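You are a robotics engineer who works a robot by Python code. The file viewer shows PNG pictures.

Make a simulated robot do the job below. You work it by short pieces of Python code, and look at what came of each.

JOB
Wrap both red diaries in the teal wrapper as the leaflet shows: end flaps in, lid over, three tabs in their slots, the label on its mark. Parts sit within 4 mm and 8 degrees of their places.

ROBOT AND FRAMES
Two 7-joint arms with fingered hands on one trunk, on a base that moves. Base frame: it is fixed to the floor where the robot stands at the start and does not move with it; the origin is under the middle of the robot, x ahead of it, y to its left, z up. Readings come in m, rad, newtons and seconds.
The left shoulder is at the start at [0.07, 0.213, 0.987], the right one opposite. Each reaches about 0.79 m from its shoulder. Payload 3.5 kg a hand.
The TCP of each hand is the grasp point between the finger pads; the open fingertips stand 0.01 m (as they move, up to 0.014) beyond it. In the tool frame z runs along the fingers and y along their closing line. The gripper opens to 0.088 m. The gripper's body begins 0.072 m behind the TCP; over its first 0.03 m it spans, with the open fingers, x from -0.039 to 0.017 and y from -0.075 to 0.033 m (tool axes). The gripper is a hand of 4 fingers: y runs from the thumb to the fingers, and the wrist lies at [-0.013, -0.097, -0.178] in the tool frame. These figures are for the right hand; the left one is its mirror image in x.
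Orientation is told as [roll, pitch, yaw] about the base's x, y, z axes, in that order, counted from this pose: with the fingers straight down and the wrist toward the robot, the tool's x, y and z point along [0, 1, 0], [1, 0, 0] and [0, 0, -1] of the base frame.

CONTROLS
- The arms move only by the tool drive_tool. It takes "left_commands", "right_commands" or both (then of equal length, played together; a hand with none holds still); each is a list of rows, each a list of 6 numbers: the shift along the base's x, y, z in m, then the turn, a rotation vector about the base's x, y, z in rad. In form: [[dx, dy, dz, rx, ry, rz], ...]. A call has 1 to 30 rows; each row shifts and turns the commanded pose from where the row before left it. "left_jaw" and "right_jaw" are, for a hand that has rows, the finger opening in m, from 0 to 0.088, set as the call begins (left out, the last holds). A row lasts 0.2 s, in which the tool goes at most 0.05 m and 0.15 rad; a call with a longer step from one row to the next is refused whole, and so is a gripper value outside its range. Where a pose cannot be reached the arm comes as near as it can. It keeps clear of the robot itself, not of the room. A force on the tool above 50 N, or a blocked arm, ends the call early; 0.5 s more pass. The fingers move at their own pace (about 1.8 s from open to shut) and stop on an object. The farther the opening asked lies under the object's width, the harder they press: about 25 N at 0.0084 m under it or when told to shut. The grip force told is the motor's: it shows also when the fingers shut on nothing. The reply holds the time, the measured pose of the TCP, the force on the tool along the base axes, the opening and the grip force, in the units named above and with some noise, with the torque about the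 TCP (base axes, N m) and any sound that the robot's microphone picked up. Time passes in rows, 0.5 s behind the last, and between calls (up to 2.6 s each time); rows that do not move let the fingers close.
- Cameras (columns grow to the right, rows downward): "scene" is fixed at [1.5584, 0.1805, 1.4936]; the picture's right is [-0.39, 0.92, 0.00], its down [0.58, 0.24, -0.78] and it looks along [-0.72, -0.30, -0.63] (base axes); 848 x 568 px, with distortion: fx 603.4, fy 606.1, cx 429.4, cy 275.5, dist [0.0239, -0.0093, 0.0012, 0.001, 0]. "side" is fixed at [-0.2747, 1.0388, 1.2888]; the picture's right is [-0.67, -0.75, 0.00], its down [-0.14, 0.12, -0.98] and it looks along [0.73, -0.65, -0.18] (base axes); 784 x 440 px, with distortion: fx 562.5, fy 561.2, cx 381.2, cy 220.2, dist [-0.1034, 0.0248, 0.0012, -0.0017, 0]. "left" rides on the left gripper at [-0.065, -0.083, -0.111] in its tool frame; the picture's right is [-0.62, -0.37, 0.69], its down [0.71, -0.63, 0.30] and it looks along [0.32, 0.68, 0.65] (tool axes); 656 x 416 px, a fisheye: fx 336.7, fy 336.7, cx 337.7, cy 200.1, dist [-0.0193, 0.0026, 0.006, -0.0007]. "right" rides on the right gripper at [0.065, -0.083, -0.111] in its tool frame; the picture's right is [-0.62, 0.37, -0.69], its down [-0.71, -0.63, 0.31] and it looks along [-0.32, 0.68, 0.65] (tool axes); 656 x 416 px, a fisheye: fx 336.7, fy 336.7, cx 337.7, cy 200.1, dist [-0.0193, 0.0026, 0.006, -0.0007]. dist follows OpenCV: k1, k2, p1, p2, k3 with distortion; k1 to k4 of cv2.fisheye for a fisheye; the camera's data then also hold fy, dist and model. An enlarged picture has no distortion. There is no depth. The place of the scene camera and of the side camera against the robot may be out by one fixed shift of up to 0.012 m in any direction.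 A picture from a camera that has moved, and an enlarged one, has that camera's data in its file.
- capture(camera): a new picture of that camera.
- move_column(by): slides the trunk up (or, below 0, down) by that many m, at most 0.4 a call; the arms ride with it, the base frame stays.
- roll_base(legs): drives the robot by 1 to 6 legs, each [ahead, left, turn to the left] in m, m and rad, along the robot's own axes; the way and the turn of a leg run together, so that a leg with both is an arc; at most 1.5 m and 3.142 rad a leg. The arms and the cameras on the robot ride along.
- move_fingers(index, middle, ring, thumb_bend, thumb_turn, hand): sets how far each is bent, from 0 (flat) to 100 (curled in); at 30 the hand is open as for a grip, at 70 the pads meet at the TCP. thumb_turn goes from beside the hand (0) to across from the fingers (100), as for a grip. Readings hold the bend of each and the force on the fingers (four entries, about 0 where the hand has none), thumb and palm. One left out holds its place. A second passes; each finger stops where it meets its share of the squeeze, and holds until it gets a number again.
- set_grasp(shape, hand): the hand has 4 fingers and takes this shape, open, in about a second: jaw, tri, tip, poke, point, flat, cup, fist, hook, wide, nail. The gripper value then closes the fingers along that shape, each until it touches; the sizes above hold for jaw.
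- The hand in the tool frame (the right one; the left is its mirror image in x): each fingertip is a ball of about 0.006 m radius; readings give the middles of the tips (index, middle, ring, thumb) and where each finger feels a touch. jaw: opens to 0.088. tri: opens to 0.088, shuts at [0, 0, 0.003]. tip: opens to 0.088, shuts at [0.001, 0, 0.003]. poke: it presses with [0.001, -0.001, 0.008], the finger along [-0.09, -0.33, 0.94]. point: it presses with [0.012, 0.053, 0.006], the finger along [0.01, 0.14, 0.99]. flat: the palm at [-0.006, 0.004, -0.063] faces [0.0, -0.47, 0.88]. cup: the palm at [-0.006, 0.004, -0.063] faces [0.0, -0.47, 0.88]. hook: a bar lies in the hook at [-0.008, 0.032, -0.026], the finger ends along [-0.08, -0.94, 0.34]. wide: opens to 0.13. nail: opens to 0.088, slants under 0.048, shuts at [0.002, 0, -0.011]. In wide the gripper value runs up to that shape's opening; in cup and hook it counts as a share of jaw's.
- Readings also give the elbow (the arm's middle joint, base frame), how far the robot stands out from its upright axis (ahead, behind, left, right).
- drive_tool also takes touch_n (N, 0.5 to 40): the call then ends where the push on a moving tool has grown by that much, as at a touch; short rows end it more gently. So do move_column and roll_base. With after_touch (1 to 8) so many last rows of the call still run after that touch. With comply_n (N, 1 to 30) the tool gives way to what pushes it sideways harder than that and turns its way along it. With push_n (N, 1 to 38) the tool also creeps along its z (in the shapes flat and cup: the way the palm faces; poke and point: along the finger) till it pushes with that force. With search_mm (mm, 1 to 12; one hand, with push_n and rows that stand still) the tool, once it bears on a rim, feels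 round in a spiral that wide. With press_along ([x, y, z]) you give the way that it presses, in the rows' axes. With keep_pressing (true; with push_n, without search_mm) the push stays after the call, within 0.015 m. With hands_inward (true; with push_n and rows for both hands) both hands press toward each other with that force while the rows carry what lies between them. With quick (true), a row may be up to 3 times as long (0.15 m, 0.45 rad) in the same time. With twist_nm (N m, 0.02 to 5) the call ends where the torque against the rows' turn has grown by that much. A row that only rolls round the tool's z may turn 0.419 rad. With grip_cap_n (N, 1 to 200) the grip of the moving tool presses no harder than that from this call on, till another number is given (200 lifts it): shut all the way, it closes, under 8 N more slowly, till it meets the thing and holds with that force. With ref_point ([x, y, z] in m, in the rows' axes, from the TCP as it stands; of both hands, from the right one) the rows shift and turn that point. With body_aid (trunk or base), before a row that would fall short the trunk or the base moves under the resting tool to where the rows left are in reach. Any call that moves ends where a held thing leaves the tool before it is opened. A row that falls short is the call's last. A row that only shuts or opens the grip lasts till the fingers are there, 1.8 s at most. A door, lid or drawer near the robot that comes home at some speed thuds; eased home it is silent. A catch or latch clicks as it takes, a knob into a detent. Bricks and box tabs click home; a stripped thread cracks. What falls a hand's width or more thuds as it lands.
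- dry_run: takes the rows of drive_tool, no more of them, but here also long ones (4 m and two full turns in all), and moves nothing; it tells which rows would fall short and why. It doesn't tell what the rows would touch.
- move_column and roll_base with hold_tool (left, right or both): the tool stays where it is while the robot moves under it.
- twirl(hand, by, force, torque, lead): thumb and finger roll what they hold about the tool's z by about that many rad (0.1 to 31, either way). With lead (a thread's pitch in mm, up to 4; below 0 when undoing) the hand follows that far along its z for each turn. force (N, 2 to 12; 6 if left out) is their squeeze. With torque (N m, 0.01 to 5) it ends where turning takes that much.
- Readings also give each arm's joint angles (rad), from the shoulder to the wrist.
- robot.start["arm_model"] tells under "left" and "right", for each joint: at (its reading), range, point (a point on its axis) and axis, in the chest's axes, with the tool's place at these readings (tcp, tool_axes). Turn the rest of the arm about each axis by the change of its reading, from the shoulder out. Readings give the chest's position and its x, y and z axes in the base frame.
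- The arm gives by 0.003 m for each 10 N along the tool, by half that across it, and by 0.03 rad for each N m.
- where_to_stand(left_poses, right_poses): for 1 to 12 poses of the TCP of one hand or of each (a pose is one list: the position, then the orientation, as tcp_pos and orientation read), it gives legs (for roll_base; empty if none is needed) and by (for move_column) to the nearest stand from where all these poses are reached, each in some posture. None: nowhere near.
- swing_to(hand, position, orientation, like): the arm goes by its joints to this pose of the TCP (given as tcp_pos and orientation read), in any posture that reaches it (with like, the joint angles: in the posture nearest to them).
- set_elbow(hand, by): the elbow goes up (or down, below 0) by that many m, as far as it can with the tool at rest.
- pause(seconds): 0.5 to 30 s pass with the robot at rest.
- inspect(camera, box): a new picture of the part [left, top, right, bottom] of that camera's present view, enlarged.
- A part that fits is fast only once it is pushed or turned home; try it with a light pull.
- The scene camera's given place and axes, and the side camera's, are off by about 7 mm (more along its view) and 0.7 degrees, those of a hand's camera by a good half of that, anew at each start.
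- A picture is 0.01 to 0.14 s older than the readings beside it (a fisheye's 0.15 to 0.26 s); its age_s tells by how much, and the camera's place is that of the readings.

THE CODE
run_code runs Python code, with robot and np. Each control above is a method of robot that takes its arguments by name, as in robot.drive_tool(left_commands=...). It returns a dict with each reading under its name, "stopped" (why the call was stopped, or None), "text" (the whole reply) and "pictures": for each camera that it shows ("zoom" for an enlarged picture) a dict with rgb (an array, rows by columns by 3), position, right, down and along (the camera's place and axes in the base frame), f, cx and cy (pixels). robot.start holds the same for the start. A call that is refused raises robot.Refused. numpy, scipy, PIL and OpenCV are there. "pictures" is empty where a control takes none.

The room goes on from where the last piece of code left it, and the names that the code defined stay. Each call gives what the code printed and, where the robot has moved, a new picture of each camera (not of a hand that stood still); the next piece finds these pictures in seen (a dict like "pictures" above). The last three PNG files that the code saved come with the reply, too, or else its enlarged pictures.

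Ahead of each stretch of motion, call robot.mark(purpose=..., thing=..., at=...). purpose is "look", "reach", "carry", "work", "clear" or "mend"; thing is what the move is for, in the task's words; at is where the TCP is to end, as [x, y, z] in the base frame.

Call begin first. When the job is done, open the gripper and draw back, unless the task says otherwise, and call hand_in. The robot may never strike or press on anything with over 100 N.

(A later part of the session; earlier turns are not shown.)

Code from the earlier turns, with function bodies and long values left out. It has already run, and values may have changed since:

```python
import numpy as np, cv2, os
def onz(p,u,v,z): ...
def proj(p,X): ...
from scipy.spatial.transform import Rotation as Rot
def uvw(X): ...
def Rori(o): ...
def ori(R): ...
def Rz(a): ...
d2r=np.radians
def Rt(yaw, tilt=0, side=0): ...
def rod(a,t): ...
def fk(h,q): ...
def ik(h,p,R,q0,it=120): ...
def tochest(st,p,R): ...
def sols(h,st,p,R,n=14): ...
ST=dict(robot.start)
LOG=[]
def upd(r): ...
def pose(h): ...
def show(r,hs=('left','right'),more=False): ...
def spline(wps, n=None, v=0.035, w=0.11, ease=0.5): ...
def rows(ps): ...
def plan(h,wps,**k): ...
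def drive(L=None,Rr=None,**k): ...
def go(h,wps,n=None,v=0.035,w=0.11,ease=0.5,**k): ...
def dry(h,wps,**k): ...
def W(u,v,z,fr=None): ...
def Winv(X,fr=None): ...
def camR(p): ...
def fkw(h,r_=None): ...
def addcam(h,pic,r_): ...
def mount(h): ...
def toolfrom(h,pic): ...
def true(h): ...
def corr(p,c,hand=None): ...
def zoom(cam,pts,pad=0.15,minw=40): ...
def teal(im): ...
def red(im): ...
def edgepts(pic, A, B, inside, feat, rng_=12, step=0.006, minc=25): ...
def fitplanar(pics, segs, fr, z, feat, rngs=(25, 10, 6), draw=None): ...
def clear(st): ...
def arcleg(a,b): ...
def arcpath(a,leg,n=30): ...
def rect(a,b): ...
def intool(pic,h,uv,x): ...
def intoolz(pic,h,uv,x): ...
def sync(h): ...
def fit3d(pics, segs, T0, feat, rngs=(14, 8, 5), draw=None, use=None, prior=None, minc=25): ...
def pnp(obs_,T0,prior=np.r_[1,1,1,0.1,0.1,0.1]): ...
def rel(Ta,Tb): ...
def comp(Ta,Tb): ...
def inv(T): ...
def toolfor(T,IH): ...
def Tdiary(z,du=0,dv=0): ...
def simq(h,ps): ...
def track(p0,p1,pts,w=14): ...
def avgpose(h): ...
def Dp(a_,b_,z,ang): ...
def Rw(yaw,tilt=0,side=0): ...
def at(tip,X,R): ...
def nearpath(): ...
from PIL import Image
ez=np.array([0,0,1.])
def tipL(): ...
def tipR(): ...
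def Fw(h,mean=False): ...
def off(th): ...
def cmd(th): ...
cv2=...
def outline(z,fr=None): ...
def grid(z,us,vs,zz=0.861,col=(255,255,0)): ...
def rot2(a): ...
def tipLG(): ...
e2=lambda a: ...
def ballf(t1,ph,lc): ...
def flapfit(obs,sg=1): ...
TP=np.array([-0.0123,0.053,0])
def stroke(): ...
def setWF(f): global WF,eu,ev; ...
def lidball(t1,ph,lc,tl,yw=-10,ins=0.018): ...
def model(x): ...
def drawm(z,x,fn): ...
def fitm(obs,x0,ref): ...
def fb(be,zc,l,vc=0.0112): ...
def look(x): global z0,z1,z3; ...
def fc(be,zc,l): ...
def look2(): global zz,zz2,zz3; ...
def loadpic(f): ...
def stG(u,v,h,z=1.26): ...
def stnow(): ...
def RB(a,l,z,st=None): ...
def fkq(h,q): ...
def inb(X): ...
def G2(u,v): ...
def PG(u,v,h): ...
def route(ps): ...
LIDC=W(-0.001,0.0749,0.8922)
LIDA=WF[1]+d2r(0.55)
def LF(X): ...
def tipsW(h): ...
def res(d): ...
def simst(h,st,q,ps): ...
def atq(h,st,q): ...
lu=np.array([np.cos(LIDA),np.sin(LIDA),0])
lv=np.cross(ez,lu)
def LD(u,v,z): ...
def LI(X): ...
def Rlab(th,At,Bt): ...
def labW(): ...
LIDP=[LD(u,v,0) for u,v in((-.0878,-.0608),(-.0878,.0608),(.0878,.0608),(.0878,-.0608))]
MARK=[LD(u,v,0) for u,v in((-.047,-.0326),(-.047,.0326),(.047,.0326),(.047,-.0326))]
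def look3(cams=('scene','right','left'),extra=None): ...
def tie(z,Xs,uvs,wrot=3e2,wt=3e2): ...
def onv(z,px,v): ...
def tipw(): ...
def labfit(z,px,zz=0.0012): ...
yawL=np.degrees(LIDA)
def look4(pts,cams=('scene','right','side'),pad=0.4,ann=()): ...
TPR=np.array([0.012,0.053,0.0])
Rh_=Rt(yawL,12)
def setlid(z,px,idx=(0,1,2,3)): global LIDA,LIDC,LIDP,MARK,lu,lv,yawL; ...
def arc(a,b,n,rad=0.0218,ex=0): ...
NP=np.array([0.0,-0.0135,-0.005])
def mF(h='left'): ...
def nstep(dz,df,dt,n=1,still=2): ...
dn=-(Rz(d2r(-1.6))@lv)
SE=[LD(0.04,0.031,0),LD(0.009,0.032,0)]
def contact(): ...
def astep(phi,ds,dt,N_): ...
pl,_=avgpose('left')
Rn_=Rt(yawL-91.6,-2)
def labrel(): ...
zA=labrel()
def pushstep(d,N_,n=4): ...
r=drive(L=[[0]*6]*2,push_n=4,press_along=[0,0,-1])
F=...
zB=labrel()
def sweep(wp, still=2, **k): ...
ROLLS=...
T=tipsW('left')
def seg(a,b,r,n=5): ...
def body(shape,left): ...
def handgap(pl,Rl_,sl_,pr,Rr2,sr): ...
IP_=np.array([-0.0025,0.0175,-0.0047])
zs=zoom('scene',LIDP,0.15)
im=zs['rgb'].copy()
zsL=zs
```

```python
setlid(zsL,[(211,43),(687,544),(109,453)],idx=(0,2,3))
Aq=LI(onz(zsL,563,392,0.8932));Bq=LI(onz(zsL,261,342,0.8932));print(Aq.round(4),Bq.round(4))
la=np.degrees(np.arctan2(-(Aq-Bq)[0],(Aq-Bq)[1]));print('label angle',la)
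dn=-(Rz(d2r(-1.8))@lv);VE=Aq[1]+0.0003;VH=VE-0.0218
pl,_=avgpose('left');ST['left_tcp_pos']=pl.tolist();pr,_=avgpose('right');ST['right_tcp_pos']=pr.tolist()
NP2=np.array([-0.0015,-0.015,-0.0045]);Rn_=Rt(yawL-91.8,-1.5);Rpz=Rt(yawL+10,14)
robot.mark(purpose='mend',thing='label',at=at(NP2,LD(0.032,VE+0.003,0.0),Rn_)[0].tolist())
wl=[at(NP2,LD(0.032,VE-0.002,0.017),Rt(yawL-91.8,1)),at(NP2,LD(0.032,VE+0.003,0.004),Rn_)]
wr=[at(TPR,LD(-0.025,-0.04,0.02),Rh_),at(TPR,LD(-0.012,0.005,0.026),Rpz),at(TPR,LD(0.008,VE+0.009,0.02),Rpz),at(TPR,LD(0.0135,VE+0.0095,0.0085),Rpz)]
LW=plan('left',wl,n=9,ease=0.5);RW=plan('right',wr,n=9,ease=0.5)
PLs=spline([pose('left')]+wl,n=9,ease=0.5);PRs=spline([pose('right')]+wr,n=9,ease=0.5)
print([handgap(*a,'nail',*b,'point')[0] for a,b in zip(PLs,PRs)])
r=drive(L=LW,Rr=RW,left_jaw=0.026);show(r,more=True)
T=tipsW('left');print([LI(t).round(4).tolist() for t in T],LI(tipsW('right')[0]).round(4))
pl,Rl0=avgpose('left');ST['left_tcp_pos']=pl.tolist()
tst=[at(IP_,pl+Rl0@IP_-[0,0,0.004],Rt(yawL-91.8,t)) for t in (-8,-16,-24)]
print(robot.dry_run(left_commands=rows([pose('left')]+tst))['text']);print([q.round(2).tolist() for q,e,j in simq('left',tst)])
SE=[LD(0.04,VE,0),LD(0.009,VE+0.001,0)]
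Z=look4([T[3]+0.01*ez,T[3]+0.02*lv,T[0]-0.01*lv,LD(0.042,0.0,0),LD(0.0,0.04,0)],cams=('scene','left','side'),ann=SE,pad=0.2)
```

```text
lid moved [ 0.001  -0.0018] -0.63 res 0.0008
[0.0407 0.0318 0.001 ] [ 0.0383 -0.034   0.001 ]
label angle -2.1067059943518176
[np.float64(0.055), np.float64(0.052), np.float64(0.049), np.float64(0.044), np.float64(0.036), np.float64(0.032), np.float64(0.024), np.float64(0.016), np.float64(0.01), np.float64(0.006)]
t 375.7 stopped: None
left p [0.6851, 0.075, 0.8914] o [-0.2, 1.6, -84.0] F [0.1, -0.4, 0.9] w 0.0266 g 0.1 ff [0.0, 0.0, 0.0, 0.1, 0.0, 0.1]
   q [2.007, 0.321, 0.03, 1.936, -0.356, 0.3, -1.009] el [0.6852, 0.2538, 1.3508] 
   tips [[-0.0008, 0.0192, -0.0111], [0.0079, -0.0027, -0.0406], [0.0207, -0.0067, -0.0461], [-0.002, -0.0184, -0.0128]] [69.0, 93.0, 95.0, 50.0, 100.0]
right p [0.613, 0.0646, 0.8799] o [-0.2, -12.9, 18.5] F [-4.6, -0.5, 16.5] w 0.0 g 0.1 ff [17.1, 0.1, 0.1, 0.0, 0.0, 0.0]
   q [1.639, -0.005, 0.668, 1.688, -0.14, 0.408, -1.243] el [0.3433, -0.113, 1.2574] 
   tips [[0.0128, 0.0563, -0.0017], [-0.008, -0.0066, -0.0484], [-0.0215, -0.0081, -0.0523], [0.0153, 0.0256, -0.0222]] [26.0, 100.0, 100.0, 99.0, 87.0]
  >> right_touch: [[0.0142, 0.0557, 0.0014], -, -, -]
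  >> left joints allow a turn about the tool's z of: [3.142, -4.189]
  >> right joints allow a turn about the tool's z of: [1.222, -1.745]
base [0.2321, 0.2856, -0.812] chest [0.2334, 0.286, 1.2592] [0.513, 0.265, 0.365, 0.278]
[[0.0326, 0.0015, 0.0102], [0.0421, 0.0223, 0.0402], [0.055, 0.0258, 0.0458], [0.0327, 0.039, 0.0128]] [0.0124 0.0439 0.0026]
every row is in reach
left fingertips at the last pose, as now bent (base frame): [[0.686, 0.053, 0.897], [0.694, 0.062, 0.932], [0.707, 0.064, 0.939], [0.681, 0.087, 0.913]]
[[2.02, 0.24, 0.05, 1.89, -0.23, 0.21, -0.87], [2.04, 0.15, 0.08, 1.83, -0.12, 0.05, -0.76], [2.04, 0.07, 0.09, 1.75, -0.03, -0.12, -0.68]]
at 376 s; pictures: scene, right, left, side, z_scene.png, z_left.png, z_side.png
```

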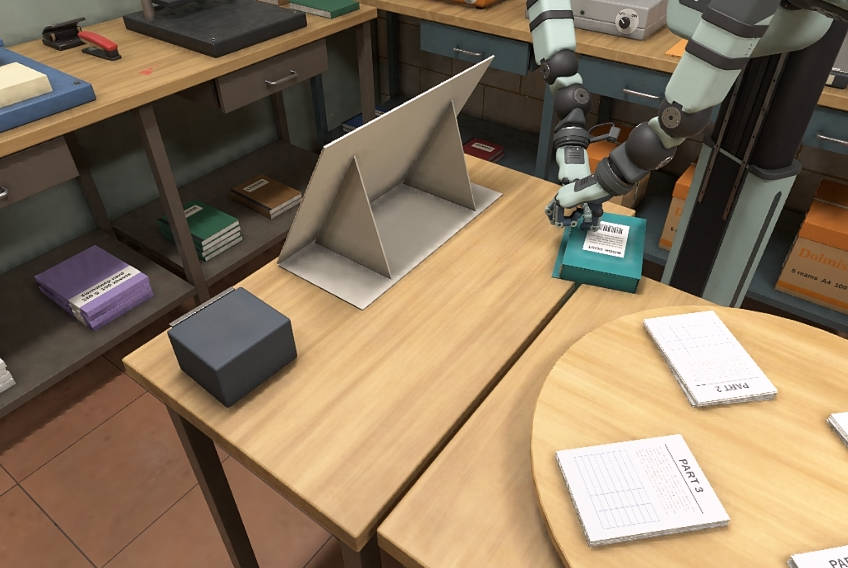

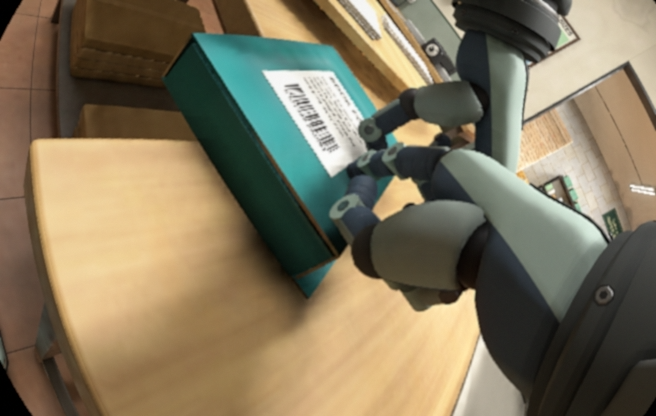

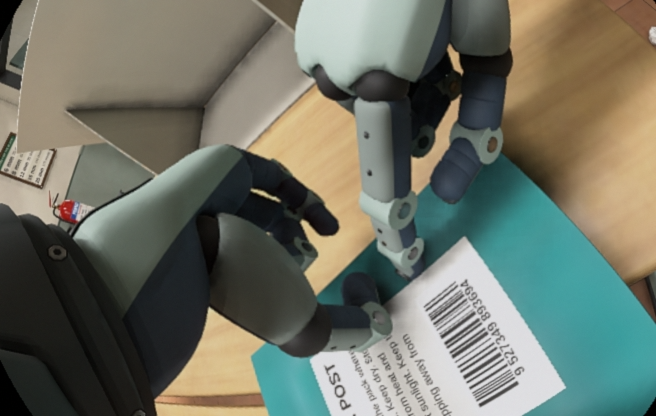

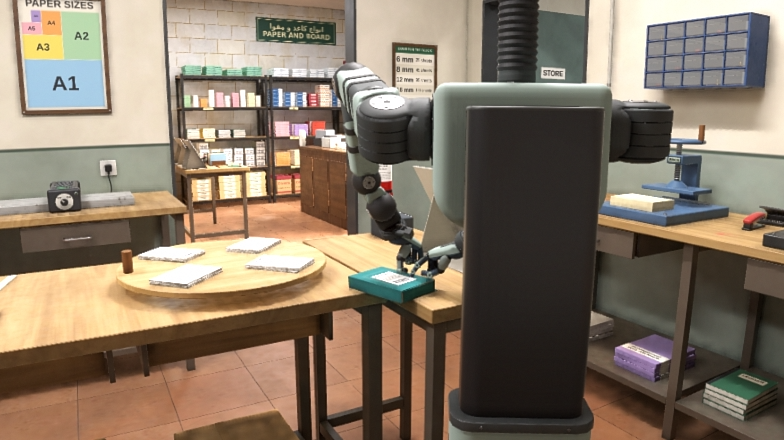

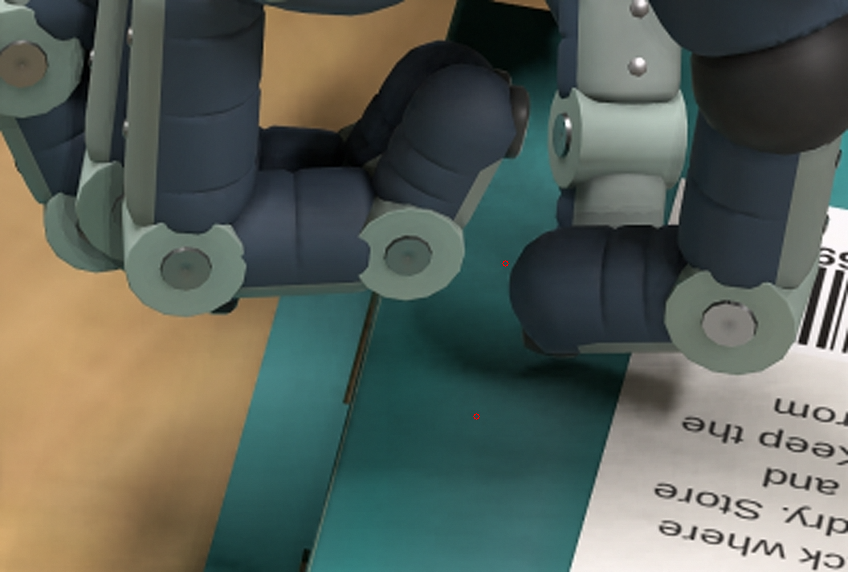

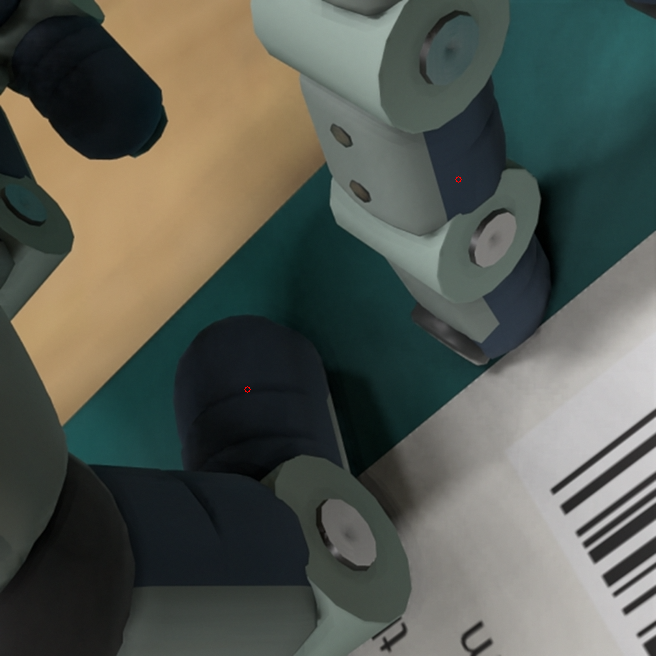

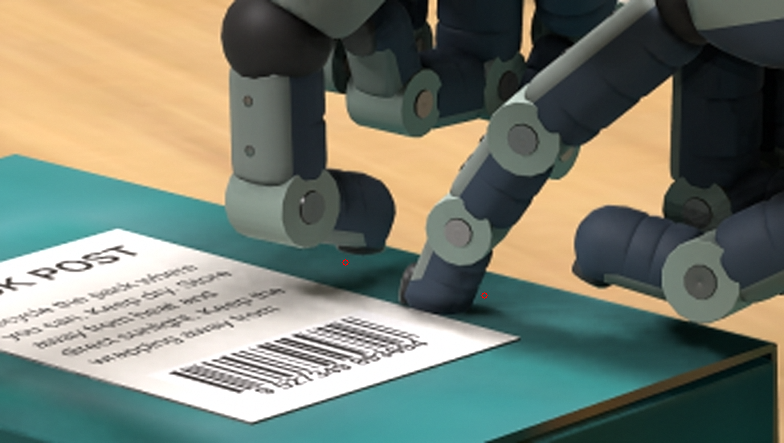

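```python
import inspect as _i
print(LIDC,LIDA,lu,lv)
c=robot.capture(camera='scene'); Image.fromarray(c['pictures']['scene']['rgb']).save('a.png')
c=robot.capture(camera='side'); Image.fromarray(c['pictures']['side']['rgb']).save('b.png')
print(c['text'][:3000])
```

```text
[0.65331772 0.04938062 0.8922    ] 0.14123023546072586 [0.99004358 0.14076121 0.        ] [-0.14076121  0.99004358  0.        ]
taken
at 376 s; pictures: a.png, b.png
```

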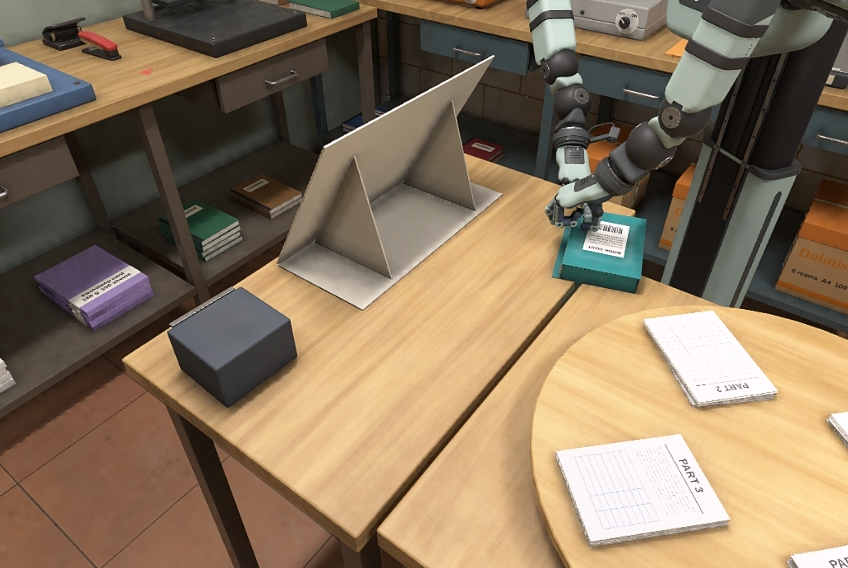

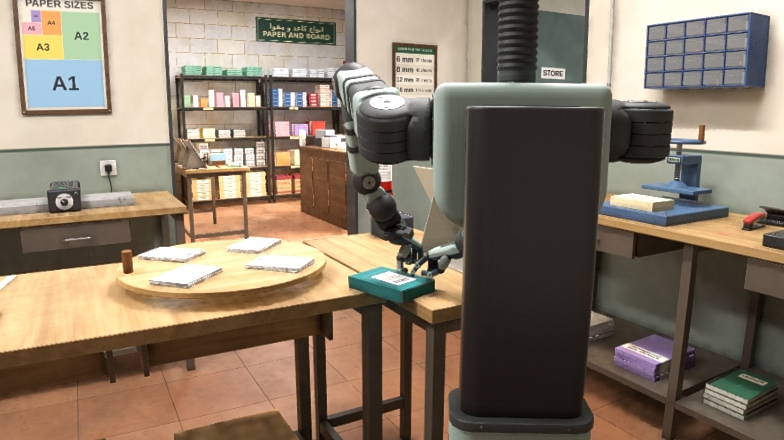

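```python
pts=[LD(u+0.037,v+0.09,z_) for u,v,z_ in((-.1,-.1,0),(-.1,.08,0),(.1,.08,-.03),(.1,-.1,-.03))]
Z=look4(pts,cams=('scene','side','right'),pad=0.15)
print({k:v['rgb'].shape for k,v in Z.items()})
r=robot.pause(seconds=0.5);upd(r);show(r,more=True)
print(tipw(), LI(tipw()))
```

```text
{'scene': (572, 848, 3), 'side': (443, 784, 3), 'right': (656, 656, 3)}
t 376.2 stopped: None
left p [0.6834, 0.0761, 0.8923] o [-0.2, 1.6, -83.9] F [0.2, 0.0, 0.8] w 0.0266 g 0.1 ff [0.0, 0.0, 0.0, 0.0, 0.0, 0.0]
   q [2.007, 0.321, 0.03, 1.937, -0.358, 0.304, -1.011] el [0.6852, 0.2538, 1.3508] 
   tips [[-0.0008, 0.0192, -0.0111], [0.0079, -0.0027, -0.0406], [0.0207, -0.0067, -0.0461], [-0.002, -0.0184, -0.0128]] [69.0, 93.0, 95.0, 50.0, 100.0]
right p [0.6118, 0.0663, 0.8802] o [-0.3, -13.1, 18.6] F [-6.5, -1.1, 17.4] w 0.0 g 0.0 ff [18.0, 0.1, 0.0, 0.1, 0.0, 0.1]
   q [1.639, -0.007, 0.668, 1.688, -0.141, 0.407, -1.243] el [0.3433, -0.113, 1.2574] 
   tips [[0.0127, 0.0563, -0.001], [-0.008, -0.0066, -0.0484], [-0.0215, -0.0081, -0.0523], [0.0153, 0.0256, -0.0222]] [26.0, 100.0, 100.0, 99.0, 87.0]
  >> left_mean force: [0.14, -0.02, 0.47]
  >> right_mean force: [-5.48, -0.75, 16.37]
  >> right_touch: [[0.0131, 0.0557, 0.0014], -, -, -]
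base [0.2321, 0.2856, -0.812] chest [0.233, 0.2861, 1.2592] [0.512, 0.265, 0.365, 0.278]
[0.67634877 0.02146284 0.89081429] [ 0.01887234 -0.03088104 -0.001387  ]
at 376 s; pictures: scene, side, z_scene.png, z_side.png, z_right.png
```

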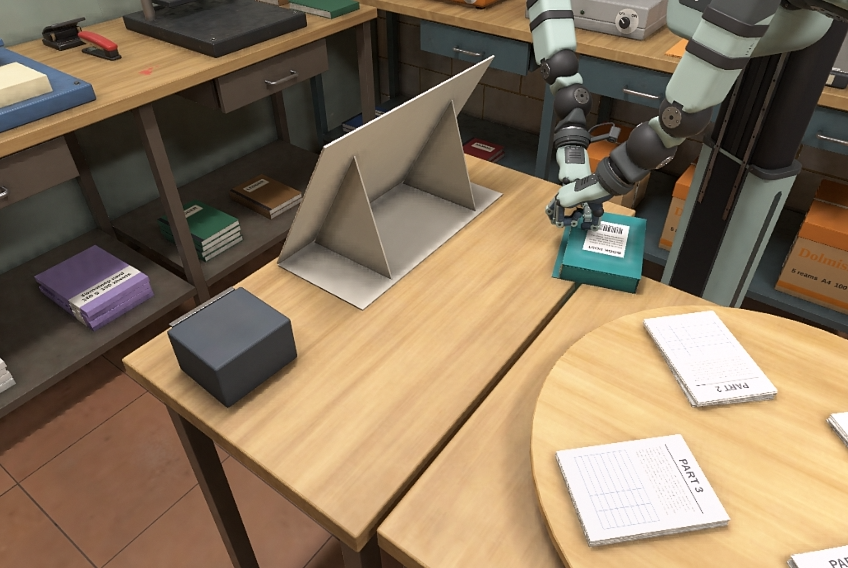

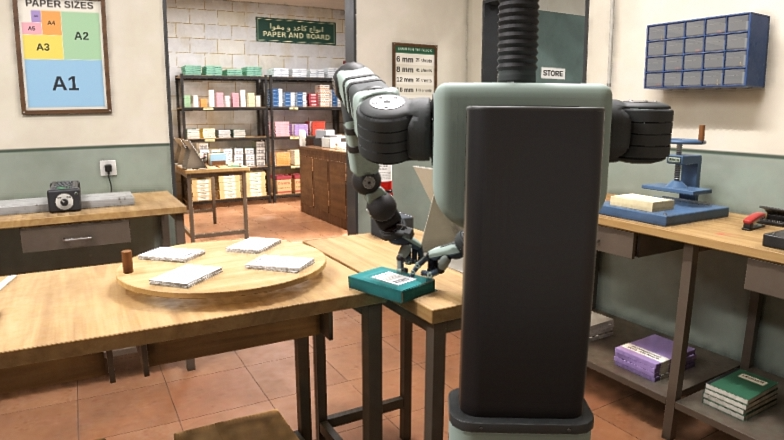

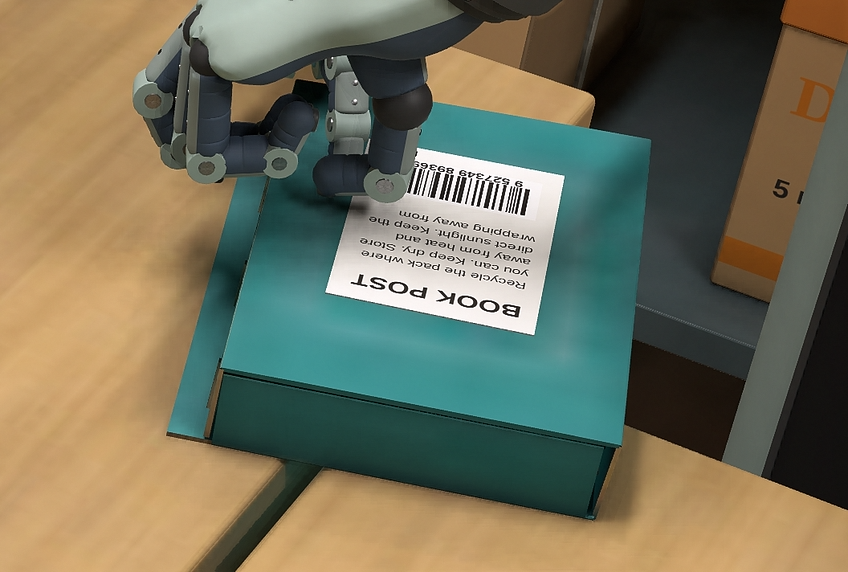

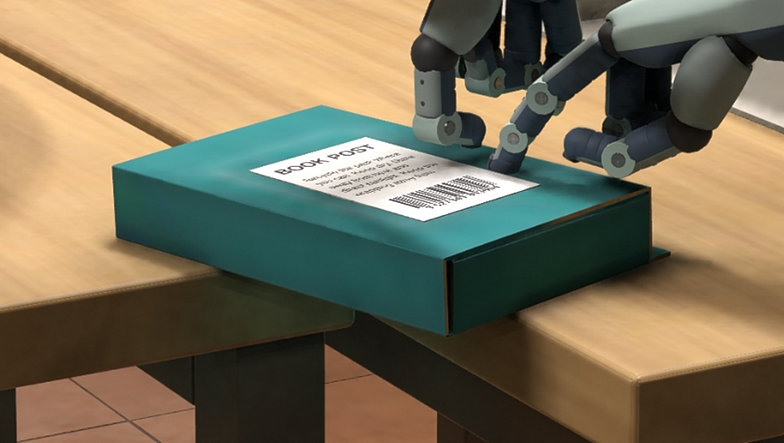

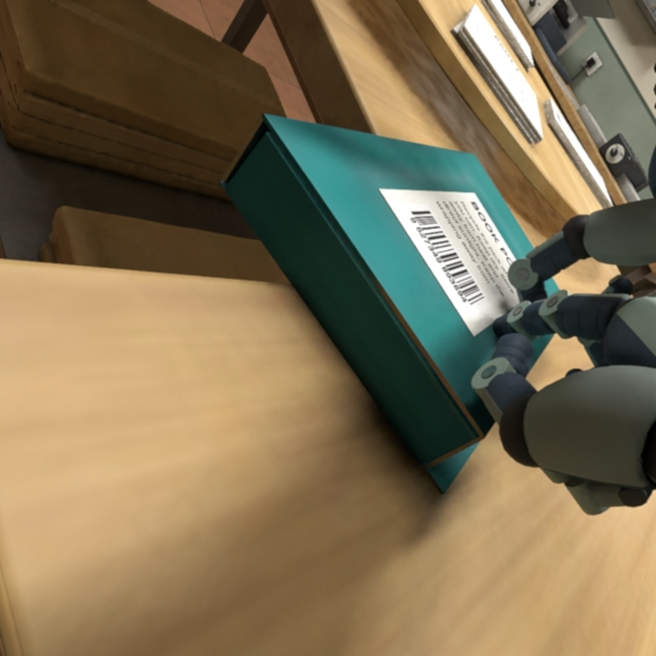

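```python
OLD=(LIDC.copy(),LIDA,lu.copy(),lv.copy())
z=Z['scene']
setlid(z,[(651,140),(621.5,446),(219,367)],idx=(1,2,3))
print(LIDC,yawL)
X=labfit(z,[(534,334.5),(325,292),(352,190),(565,175)])
print(X.round(4))
for h in('left','right'):print(h,[LI(t).round(4) for t in tipsW(h)])
print(TP,TPR,NP,NP2,IP_)
```

```text
lid moved [0.0465 0.0794] -3.61 res 0.0004
[0.68818407 0.13458106 0.8922    ] 4.479972235366566
centre [ 0.0007 -0.0007] angle -1.3 len 0.0781 wid 0.0683
[[ 0.0407  0.0313  0.0012]
 [ 0.0387 -0.0346  0.0012]
 [-0.0225 -0.0336  0.0012]
 [-0.0543  0.0339  0.0012]]
left [array([-0.01  , -0.078 ,  0.0105]), array([-0.0018, -0.0566,  0.0405]), array([ 0.0109, -0.0524,  0.0461]), array([-0.0123, -0.0405,  0.0132])]
right [array([-0.0322, -0.0367,  0.0021]), array([-0.0971, -0.074 ,  0.0343]), array([-0.0961, -0.0876,  0.0378]), array([-0.0665, -0.0425,  0.0159])]
[-0.0123  0.053   0.    ] [0.012 0.053 0.   ] [ 0.     -0.0135 -0.005 ] [-0.0015 -0.015  -0.0045] [-0.0025  0.0175 -0.0047]
at 376 s; pictures: none, as the robot has not moved
```

```python
names=['zm','zmr','z0','zR','zS','za','zb','zc','ze','zsB','zsT','zsL']
W_=420;ims=[]
for n in names:
    im=Image.fromarray(globals()[n]['rgb']);im.thumbnail((W_,W_));c=Image.new('RGB',(W_,W_));c.paste(im,(0,0));a=np.array(c);cv2.putText(a,n,(5,W_-10),0,0.8,(255,255,0),2);ims.append(a)
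Image.fromarray(np.vstack([np.hstack(ims[i:i+4]) for i in range(0,12,4)])).save('a.png')
Image.open('leaflet.png').save('b.png')
Image.open('rect.png').save('c.png')
```

```text
at 376 s; pictures: a.png, b.png, c.png
```

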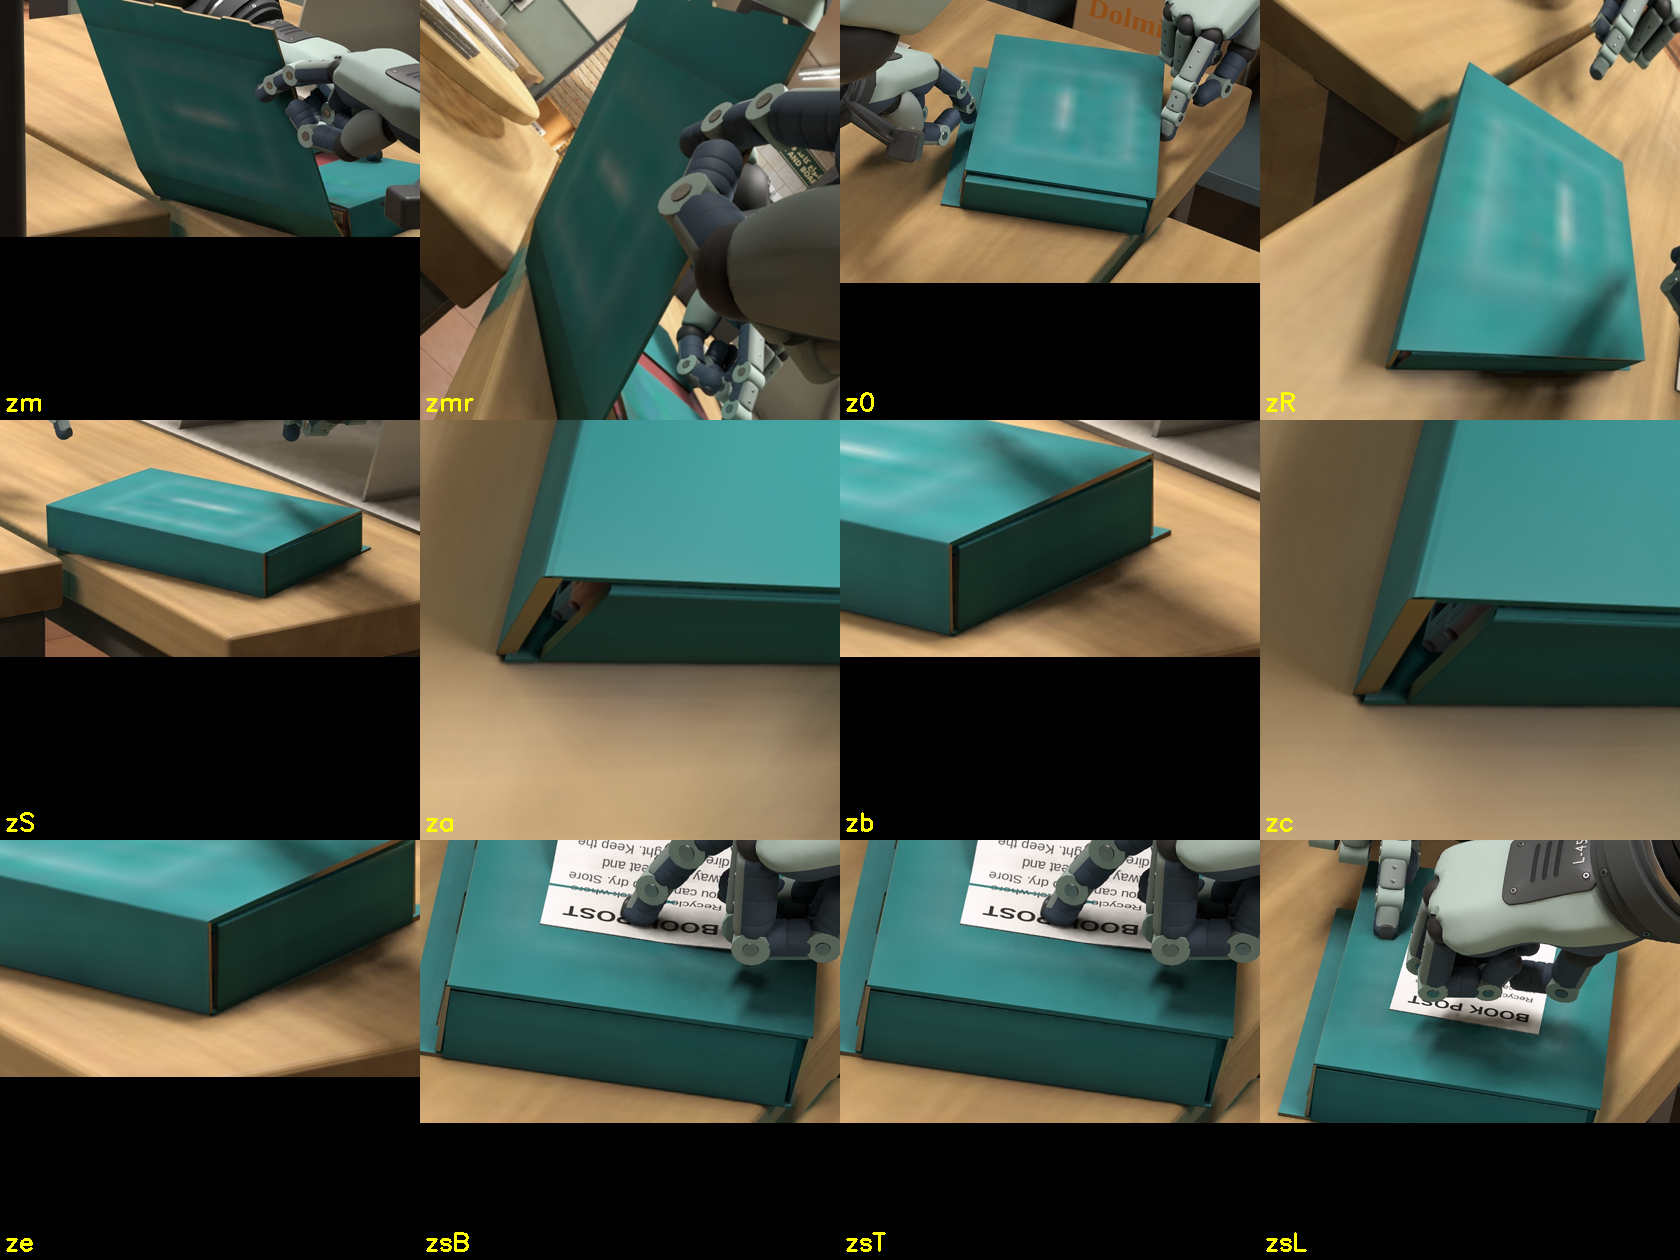

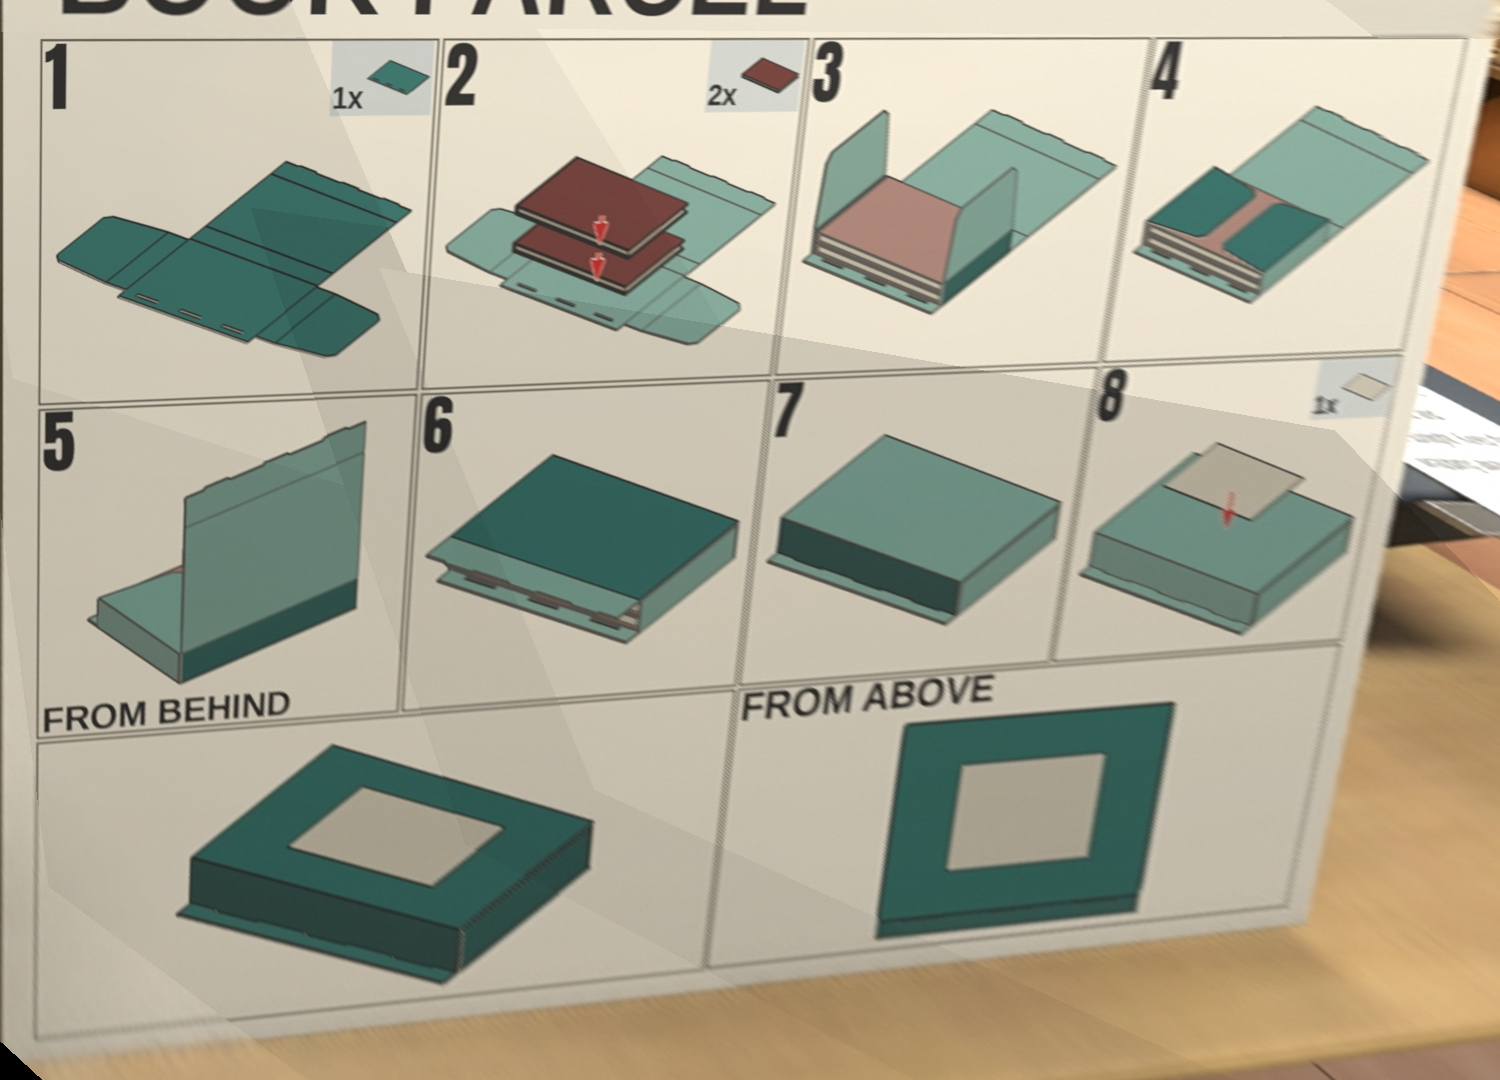

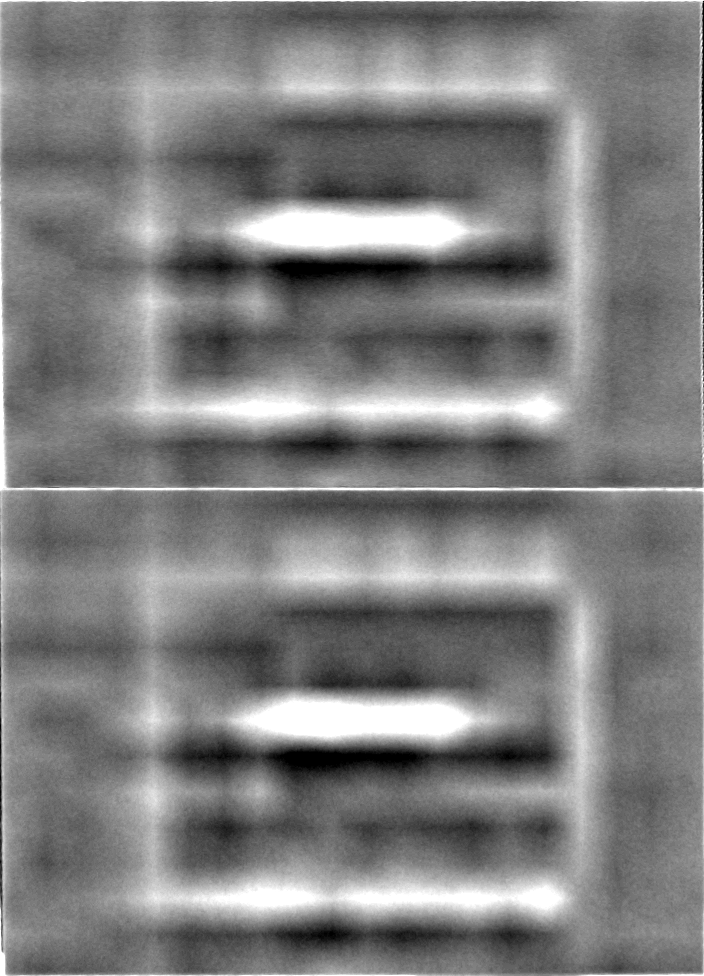

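```python
def LIo(X):
    d=np.array(X)-OLD[0];return np.array([d@OLD[2],d@OLD[3],d[2]])
for i in range(len(LOG)-40,len(LOG)):
    r=LOG[i]
    try:
        print(i,r['t'],'L',LIo(r['left_tcp_pos']).round(4),np.degrees(r['left_orientation']).round(0),r['left_contact_force'],r['left_width'],'| R',LIo(r['right_tcp_pos']).round(4),r['right_contact_force'],r['stopped'])
    except Exception as e:print(i,e)
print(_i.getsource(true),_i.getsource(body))
print(dn,VE,VH,ROLLS)
H=cv2.getPerspectiveTransform(np.float32([(905,725),(1175,702),(1138,893),(880,920)]),np.float32([(-87.8,60.8),(87.8,60.8),(87.8,-60.8),(-87.8,-60.8)]))
print(cv2.perspectiveTransform(np.float32([[(961,767),(1105,753),(1089,857),(947,871)]]),H))
```

```text
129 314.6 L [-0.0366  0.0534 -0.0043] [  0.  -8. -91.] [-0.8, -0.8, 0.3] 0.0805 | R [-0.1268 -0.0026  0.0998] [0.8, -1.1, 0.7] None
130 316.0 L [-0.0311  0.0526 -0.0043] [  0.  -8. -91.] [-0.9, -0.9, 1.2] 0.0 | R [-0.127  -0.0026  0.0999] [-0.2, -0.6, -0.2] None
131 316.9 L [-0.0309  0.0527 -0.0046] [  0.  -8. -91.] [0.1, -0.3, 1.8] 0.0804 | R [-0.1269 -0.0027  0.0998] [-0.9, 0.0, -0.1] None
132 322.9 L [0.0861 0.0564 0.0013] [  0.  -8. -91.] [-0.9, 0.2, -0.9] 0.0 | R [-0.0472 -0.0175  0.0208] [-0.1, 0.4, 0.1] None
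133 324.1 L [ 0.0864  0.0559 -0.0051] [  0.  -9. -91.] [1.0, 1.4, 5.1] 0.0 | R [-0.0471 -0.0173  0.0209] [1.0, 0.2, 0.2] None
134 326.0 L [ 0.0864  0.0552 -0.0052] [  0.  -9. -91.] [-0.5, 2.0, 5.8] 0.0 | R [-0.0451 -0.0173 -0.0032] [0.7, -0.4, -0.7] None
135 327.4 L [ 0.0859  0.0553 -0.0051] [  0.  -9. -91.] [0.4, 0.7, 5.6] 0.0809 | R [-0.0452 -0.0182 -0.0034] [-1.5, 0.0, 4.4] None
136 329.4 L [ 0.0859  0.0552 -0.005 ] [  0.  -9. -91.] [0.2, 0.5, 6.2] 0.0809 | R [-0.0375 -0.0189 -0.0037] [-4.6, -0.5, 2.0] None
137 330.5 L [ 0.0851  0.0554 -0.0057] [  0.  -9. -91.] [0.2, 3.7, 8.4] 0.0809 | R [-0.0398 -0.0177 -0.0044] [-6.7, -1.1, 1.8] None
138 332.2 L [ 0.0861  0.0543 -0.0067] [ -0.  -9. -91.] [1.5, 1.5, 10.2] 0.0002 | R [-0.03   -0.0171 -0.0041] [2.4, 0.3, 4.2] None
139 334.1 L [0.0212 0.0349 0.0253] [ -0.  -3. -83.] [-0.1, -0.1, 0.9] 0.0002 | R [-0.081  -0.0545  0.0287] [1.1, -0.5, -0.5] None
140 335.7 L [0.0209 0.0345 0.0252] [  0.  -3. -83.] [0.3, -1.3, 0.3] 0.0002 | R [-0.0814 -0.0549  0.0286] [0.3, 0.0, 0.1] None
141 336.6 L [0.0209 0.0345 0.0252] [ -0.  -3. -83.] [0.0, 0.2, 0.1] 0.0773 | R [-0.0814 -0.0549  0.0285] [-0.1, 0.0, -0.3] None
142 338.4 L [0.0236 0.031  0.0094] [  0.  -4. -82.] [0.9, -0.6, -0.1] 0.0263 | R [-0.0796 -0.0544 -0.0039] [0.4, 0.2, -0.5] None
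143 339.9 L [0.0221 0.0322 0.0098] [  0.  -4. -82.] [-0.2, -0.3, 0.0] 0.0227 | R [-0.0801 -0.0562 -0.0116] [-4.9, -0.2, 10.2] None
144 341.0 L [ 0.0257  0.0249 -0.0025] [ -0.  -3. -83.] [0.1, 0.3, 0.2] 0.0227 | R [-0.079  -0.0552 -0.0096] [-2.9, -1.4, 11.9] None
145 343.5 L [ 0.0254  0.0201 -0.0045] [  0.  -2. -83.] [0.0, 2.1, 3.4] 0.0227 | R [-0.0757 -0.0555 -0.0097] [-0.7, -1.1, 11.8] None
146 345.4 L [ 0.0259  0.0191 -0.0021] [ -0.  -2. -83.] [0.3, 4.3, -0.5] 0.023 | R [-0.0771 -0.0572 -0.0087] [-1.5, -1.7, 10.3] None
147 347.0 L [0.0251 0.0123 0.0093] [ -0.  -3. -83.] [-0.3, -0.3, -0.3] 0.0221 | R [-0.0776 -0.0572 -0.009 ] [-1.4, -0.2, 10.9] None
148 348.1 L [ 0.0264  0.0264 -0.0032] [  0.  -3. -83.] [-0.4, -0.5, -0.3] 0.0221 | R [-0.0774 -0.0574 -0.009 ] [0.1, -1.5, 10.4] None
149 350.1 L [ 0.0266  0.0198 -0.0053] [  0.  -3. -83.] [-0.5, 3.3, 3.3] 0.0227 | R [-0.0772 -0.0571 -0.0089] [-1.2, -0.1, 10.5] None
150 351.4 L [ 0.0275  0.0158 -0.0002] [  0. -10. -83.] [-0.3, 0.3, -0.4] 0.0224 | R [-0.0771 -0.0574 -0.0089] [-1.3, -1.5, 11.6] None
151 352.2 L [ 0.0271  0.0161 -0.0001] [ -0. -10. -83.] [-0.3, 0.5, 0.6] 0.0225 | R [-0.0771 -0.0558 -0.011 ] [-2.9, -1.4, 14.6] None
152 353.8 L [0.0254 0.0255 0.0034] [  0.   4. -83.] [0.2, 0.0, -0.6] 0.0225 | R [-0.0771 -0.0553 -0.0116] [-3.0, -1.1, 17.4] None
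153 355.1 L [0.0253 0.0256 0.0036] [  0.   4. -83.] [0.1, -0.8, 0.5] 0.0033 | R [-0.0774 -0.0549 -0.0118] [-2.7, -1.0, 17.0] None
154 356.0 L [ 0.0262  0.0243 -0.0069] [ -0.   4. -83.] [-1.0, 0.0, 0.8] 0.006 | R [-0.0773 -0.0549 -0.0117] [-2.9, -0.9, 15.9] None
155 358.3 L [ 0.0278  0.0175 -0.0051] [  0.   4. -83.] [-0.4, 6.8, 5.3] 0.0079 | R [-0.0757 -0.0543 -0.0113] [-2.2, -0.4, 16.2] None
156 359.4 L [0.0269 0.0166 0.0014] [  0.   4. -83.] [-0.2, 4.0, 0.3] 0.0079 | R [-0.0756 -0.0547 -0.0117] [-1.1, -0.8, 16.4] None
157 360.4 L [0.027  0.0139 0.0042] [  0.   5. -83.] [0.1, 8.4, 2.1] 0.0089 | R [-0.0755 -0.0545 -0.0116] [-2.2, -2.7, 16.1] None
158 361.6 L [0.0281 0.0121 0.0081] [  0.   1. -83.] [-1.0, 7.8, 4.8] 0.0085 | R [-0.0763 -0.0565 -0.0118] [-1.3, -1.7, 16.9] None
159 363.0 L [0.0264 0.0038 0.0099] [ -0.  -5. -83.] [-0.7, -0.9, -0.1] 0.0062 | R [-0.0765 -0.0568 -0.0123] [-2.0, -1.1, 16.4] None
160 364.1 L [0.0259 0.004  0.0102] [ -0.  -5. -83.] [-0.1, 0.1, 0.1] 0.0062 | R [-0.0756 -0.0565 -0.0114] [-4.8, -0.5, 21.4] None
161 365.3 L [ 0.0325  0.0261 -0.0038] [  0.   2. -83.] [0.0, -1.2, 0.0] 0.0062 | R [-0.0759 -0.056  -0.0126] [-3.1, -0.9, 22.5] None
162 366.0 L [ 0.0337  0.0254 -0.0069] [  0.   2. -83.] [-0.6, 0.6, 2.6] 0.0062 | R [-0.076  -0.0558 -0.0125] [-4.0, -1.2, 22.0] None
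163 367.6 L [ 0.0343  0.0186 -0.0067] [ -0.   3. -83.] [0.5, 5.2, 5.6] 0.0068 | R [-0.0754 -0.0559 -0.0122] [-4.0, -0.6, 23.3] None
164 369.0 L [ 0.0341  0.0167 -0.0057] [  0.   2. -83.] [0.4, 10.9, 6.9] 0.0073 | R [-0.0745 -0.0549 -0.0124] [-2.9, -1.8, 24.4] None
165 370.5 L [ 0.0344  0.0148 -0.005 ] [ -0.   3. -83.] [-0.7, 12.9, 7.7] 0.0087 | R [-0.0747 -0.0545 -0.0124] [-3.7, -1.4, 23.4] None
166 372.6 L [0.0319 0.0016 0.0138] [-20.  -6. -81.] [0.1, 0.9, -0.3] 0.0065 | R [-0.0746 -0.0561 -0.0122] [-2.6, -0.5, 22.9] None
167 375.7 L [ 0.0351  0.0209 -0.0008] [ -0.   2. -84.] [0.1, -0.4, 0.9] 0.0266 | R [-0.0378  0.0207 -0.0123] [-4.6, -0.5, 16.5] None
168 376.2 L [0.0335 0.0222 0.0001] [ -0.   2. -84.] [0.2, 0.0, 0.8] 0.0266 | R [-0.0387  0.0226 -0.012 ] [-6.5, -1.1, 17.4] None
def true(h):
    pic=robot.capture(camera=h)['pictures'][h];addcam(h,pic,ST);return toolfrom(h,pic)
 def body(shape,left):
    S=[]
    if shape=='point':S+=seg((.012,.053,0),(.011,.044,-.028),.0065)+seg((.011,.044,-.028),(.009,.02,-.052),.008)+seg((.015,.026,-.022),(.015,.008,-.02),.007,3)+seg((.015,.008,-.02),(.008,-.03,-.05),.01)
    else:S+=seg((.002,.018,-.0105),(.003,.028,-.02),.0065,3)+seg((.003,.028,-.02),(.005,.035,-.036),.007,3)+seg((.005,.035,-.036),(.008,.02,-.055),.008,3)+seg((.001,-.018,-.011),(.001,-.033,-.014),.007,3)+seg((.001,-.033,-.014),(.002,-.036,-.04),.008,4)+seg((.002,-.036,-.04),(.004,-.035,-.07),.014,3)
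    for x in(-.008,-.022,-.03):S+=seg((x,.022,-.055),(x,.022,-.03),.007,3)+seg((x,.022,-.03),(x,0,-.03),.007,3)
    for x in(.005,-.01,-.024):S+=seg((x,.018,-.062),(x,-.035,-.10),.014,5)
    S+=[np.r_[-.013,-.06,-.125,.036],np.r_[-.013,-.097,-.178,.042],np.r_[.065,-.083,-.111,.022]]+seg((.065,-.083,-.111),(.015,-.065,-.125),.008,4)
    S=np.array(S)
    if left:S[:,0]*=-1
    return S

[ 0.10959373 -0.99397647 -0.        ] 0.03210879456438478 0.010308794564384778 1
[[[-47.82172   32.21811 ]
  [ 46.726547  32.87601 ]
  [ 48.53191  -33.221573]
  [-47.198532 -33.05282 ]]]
at 376 s; pictures: none, as the robot has not moved
```

```python
pr,Rr0=pose('right');pl,Rl0=pose('left')
dlt=-0.043*OLD[2]-0.083*OLD[3]
for s in (0,.25,.5,.75,1):print(handgap(pl,Rl0,'nail',pr+s*dlt,Rr0,'point')[0],end=' ')
print(handgap(pl,Rl0,'nail',pr+dlt+0.035*ez,Rr0,'point')[0])
robot.mark(purpose='mend',thing='teal wrapper',at=(pr+dlt+0.034*ez).tolist())
rw=rows(spline([(pr,Rr0),(pr+dlt,Rr0)],n=9,ease=0.7))+[[0,0,0.010,0,0,0],[0,0,0.014,0,0,0],[0,0,0.010,0,0,0]]
r=drive(Rr=rw);show(r)
z=zoom('scene',[OLD[0]+u*OLD[2]+v*OLD[3]+z_*ez for u,v,z_ in((-.1,-.08,0),(-.1,.08,0),(.1,.08,-.03),(.1,-.08,-.03))],pad=0.1)
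Image.fromarray(z['rgb']).save('a.png')
```

```text
0.013 0.025 0.031 0.043 0.06 0.051
t 379.7 stopped: None
left p [0.6843, 0.0758, 0.8895] o [-0.3, 1.6, -83.9] F [-0.4, -0.2, -0.8] w 0.0266 g 0.0 ff [0.1, 0.0, 0.1, 0.1, 0.1, 0.0]
right p [0.5815, -0.0226, 0.9072] o [-0.7, -10.8, 18.5] F [-0.2, -0.1, -0.7] w 0.0804 g 0.1 ff [0.0, 0.1, 0.0, 0.0, 0.1, 0.1]
  >> right joints allow a turn about the tool's z of: [2.094, -2.269]
at 380 s; pictures: scene, right, side, a.png
```

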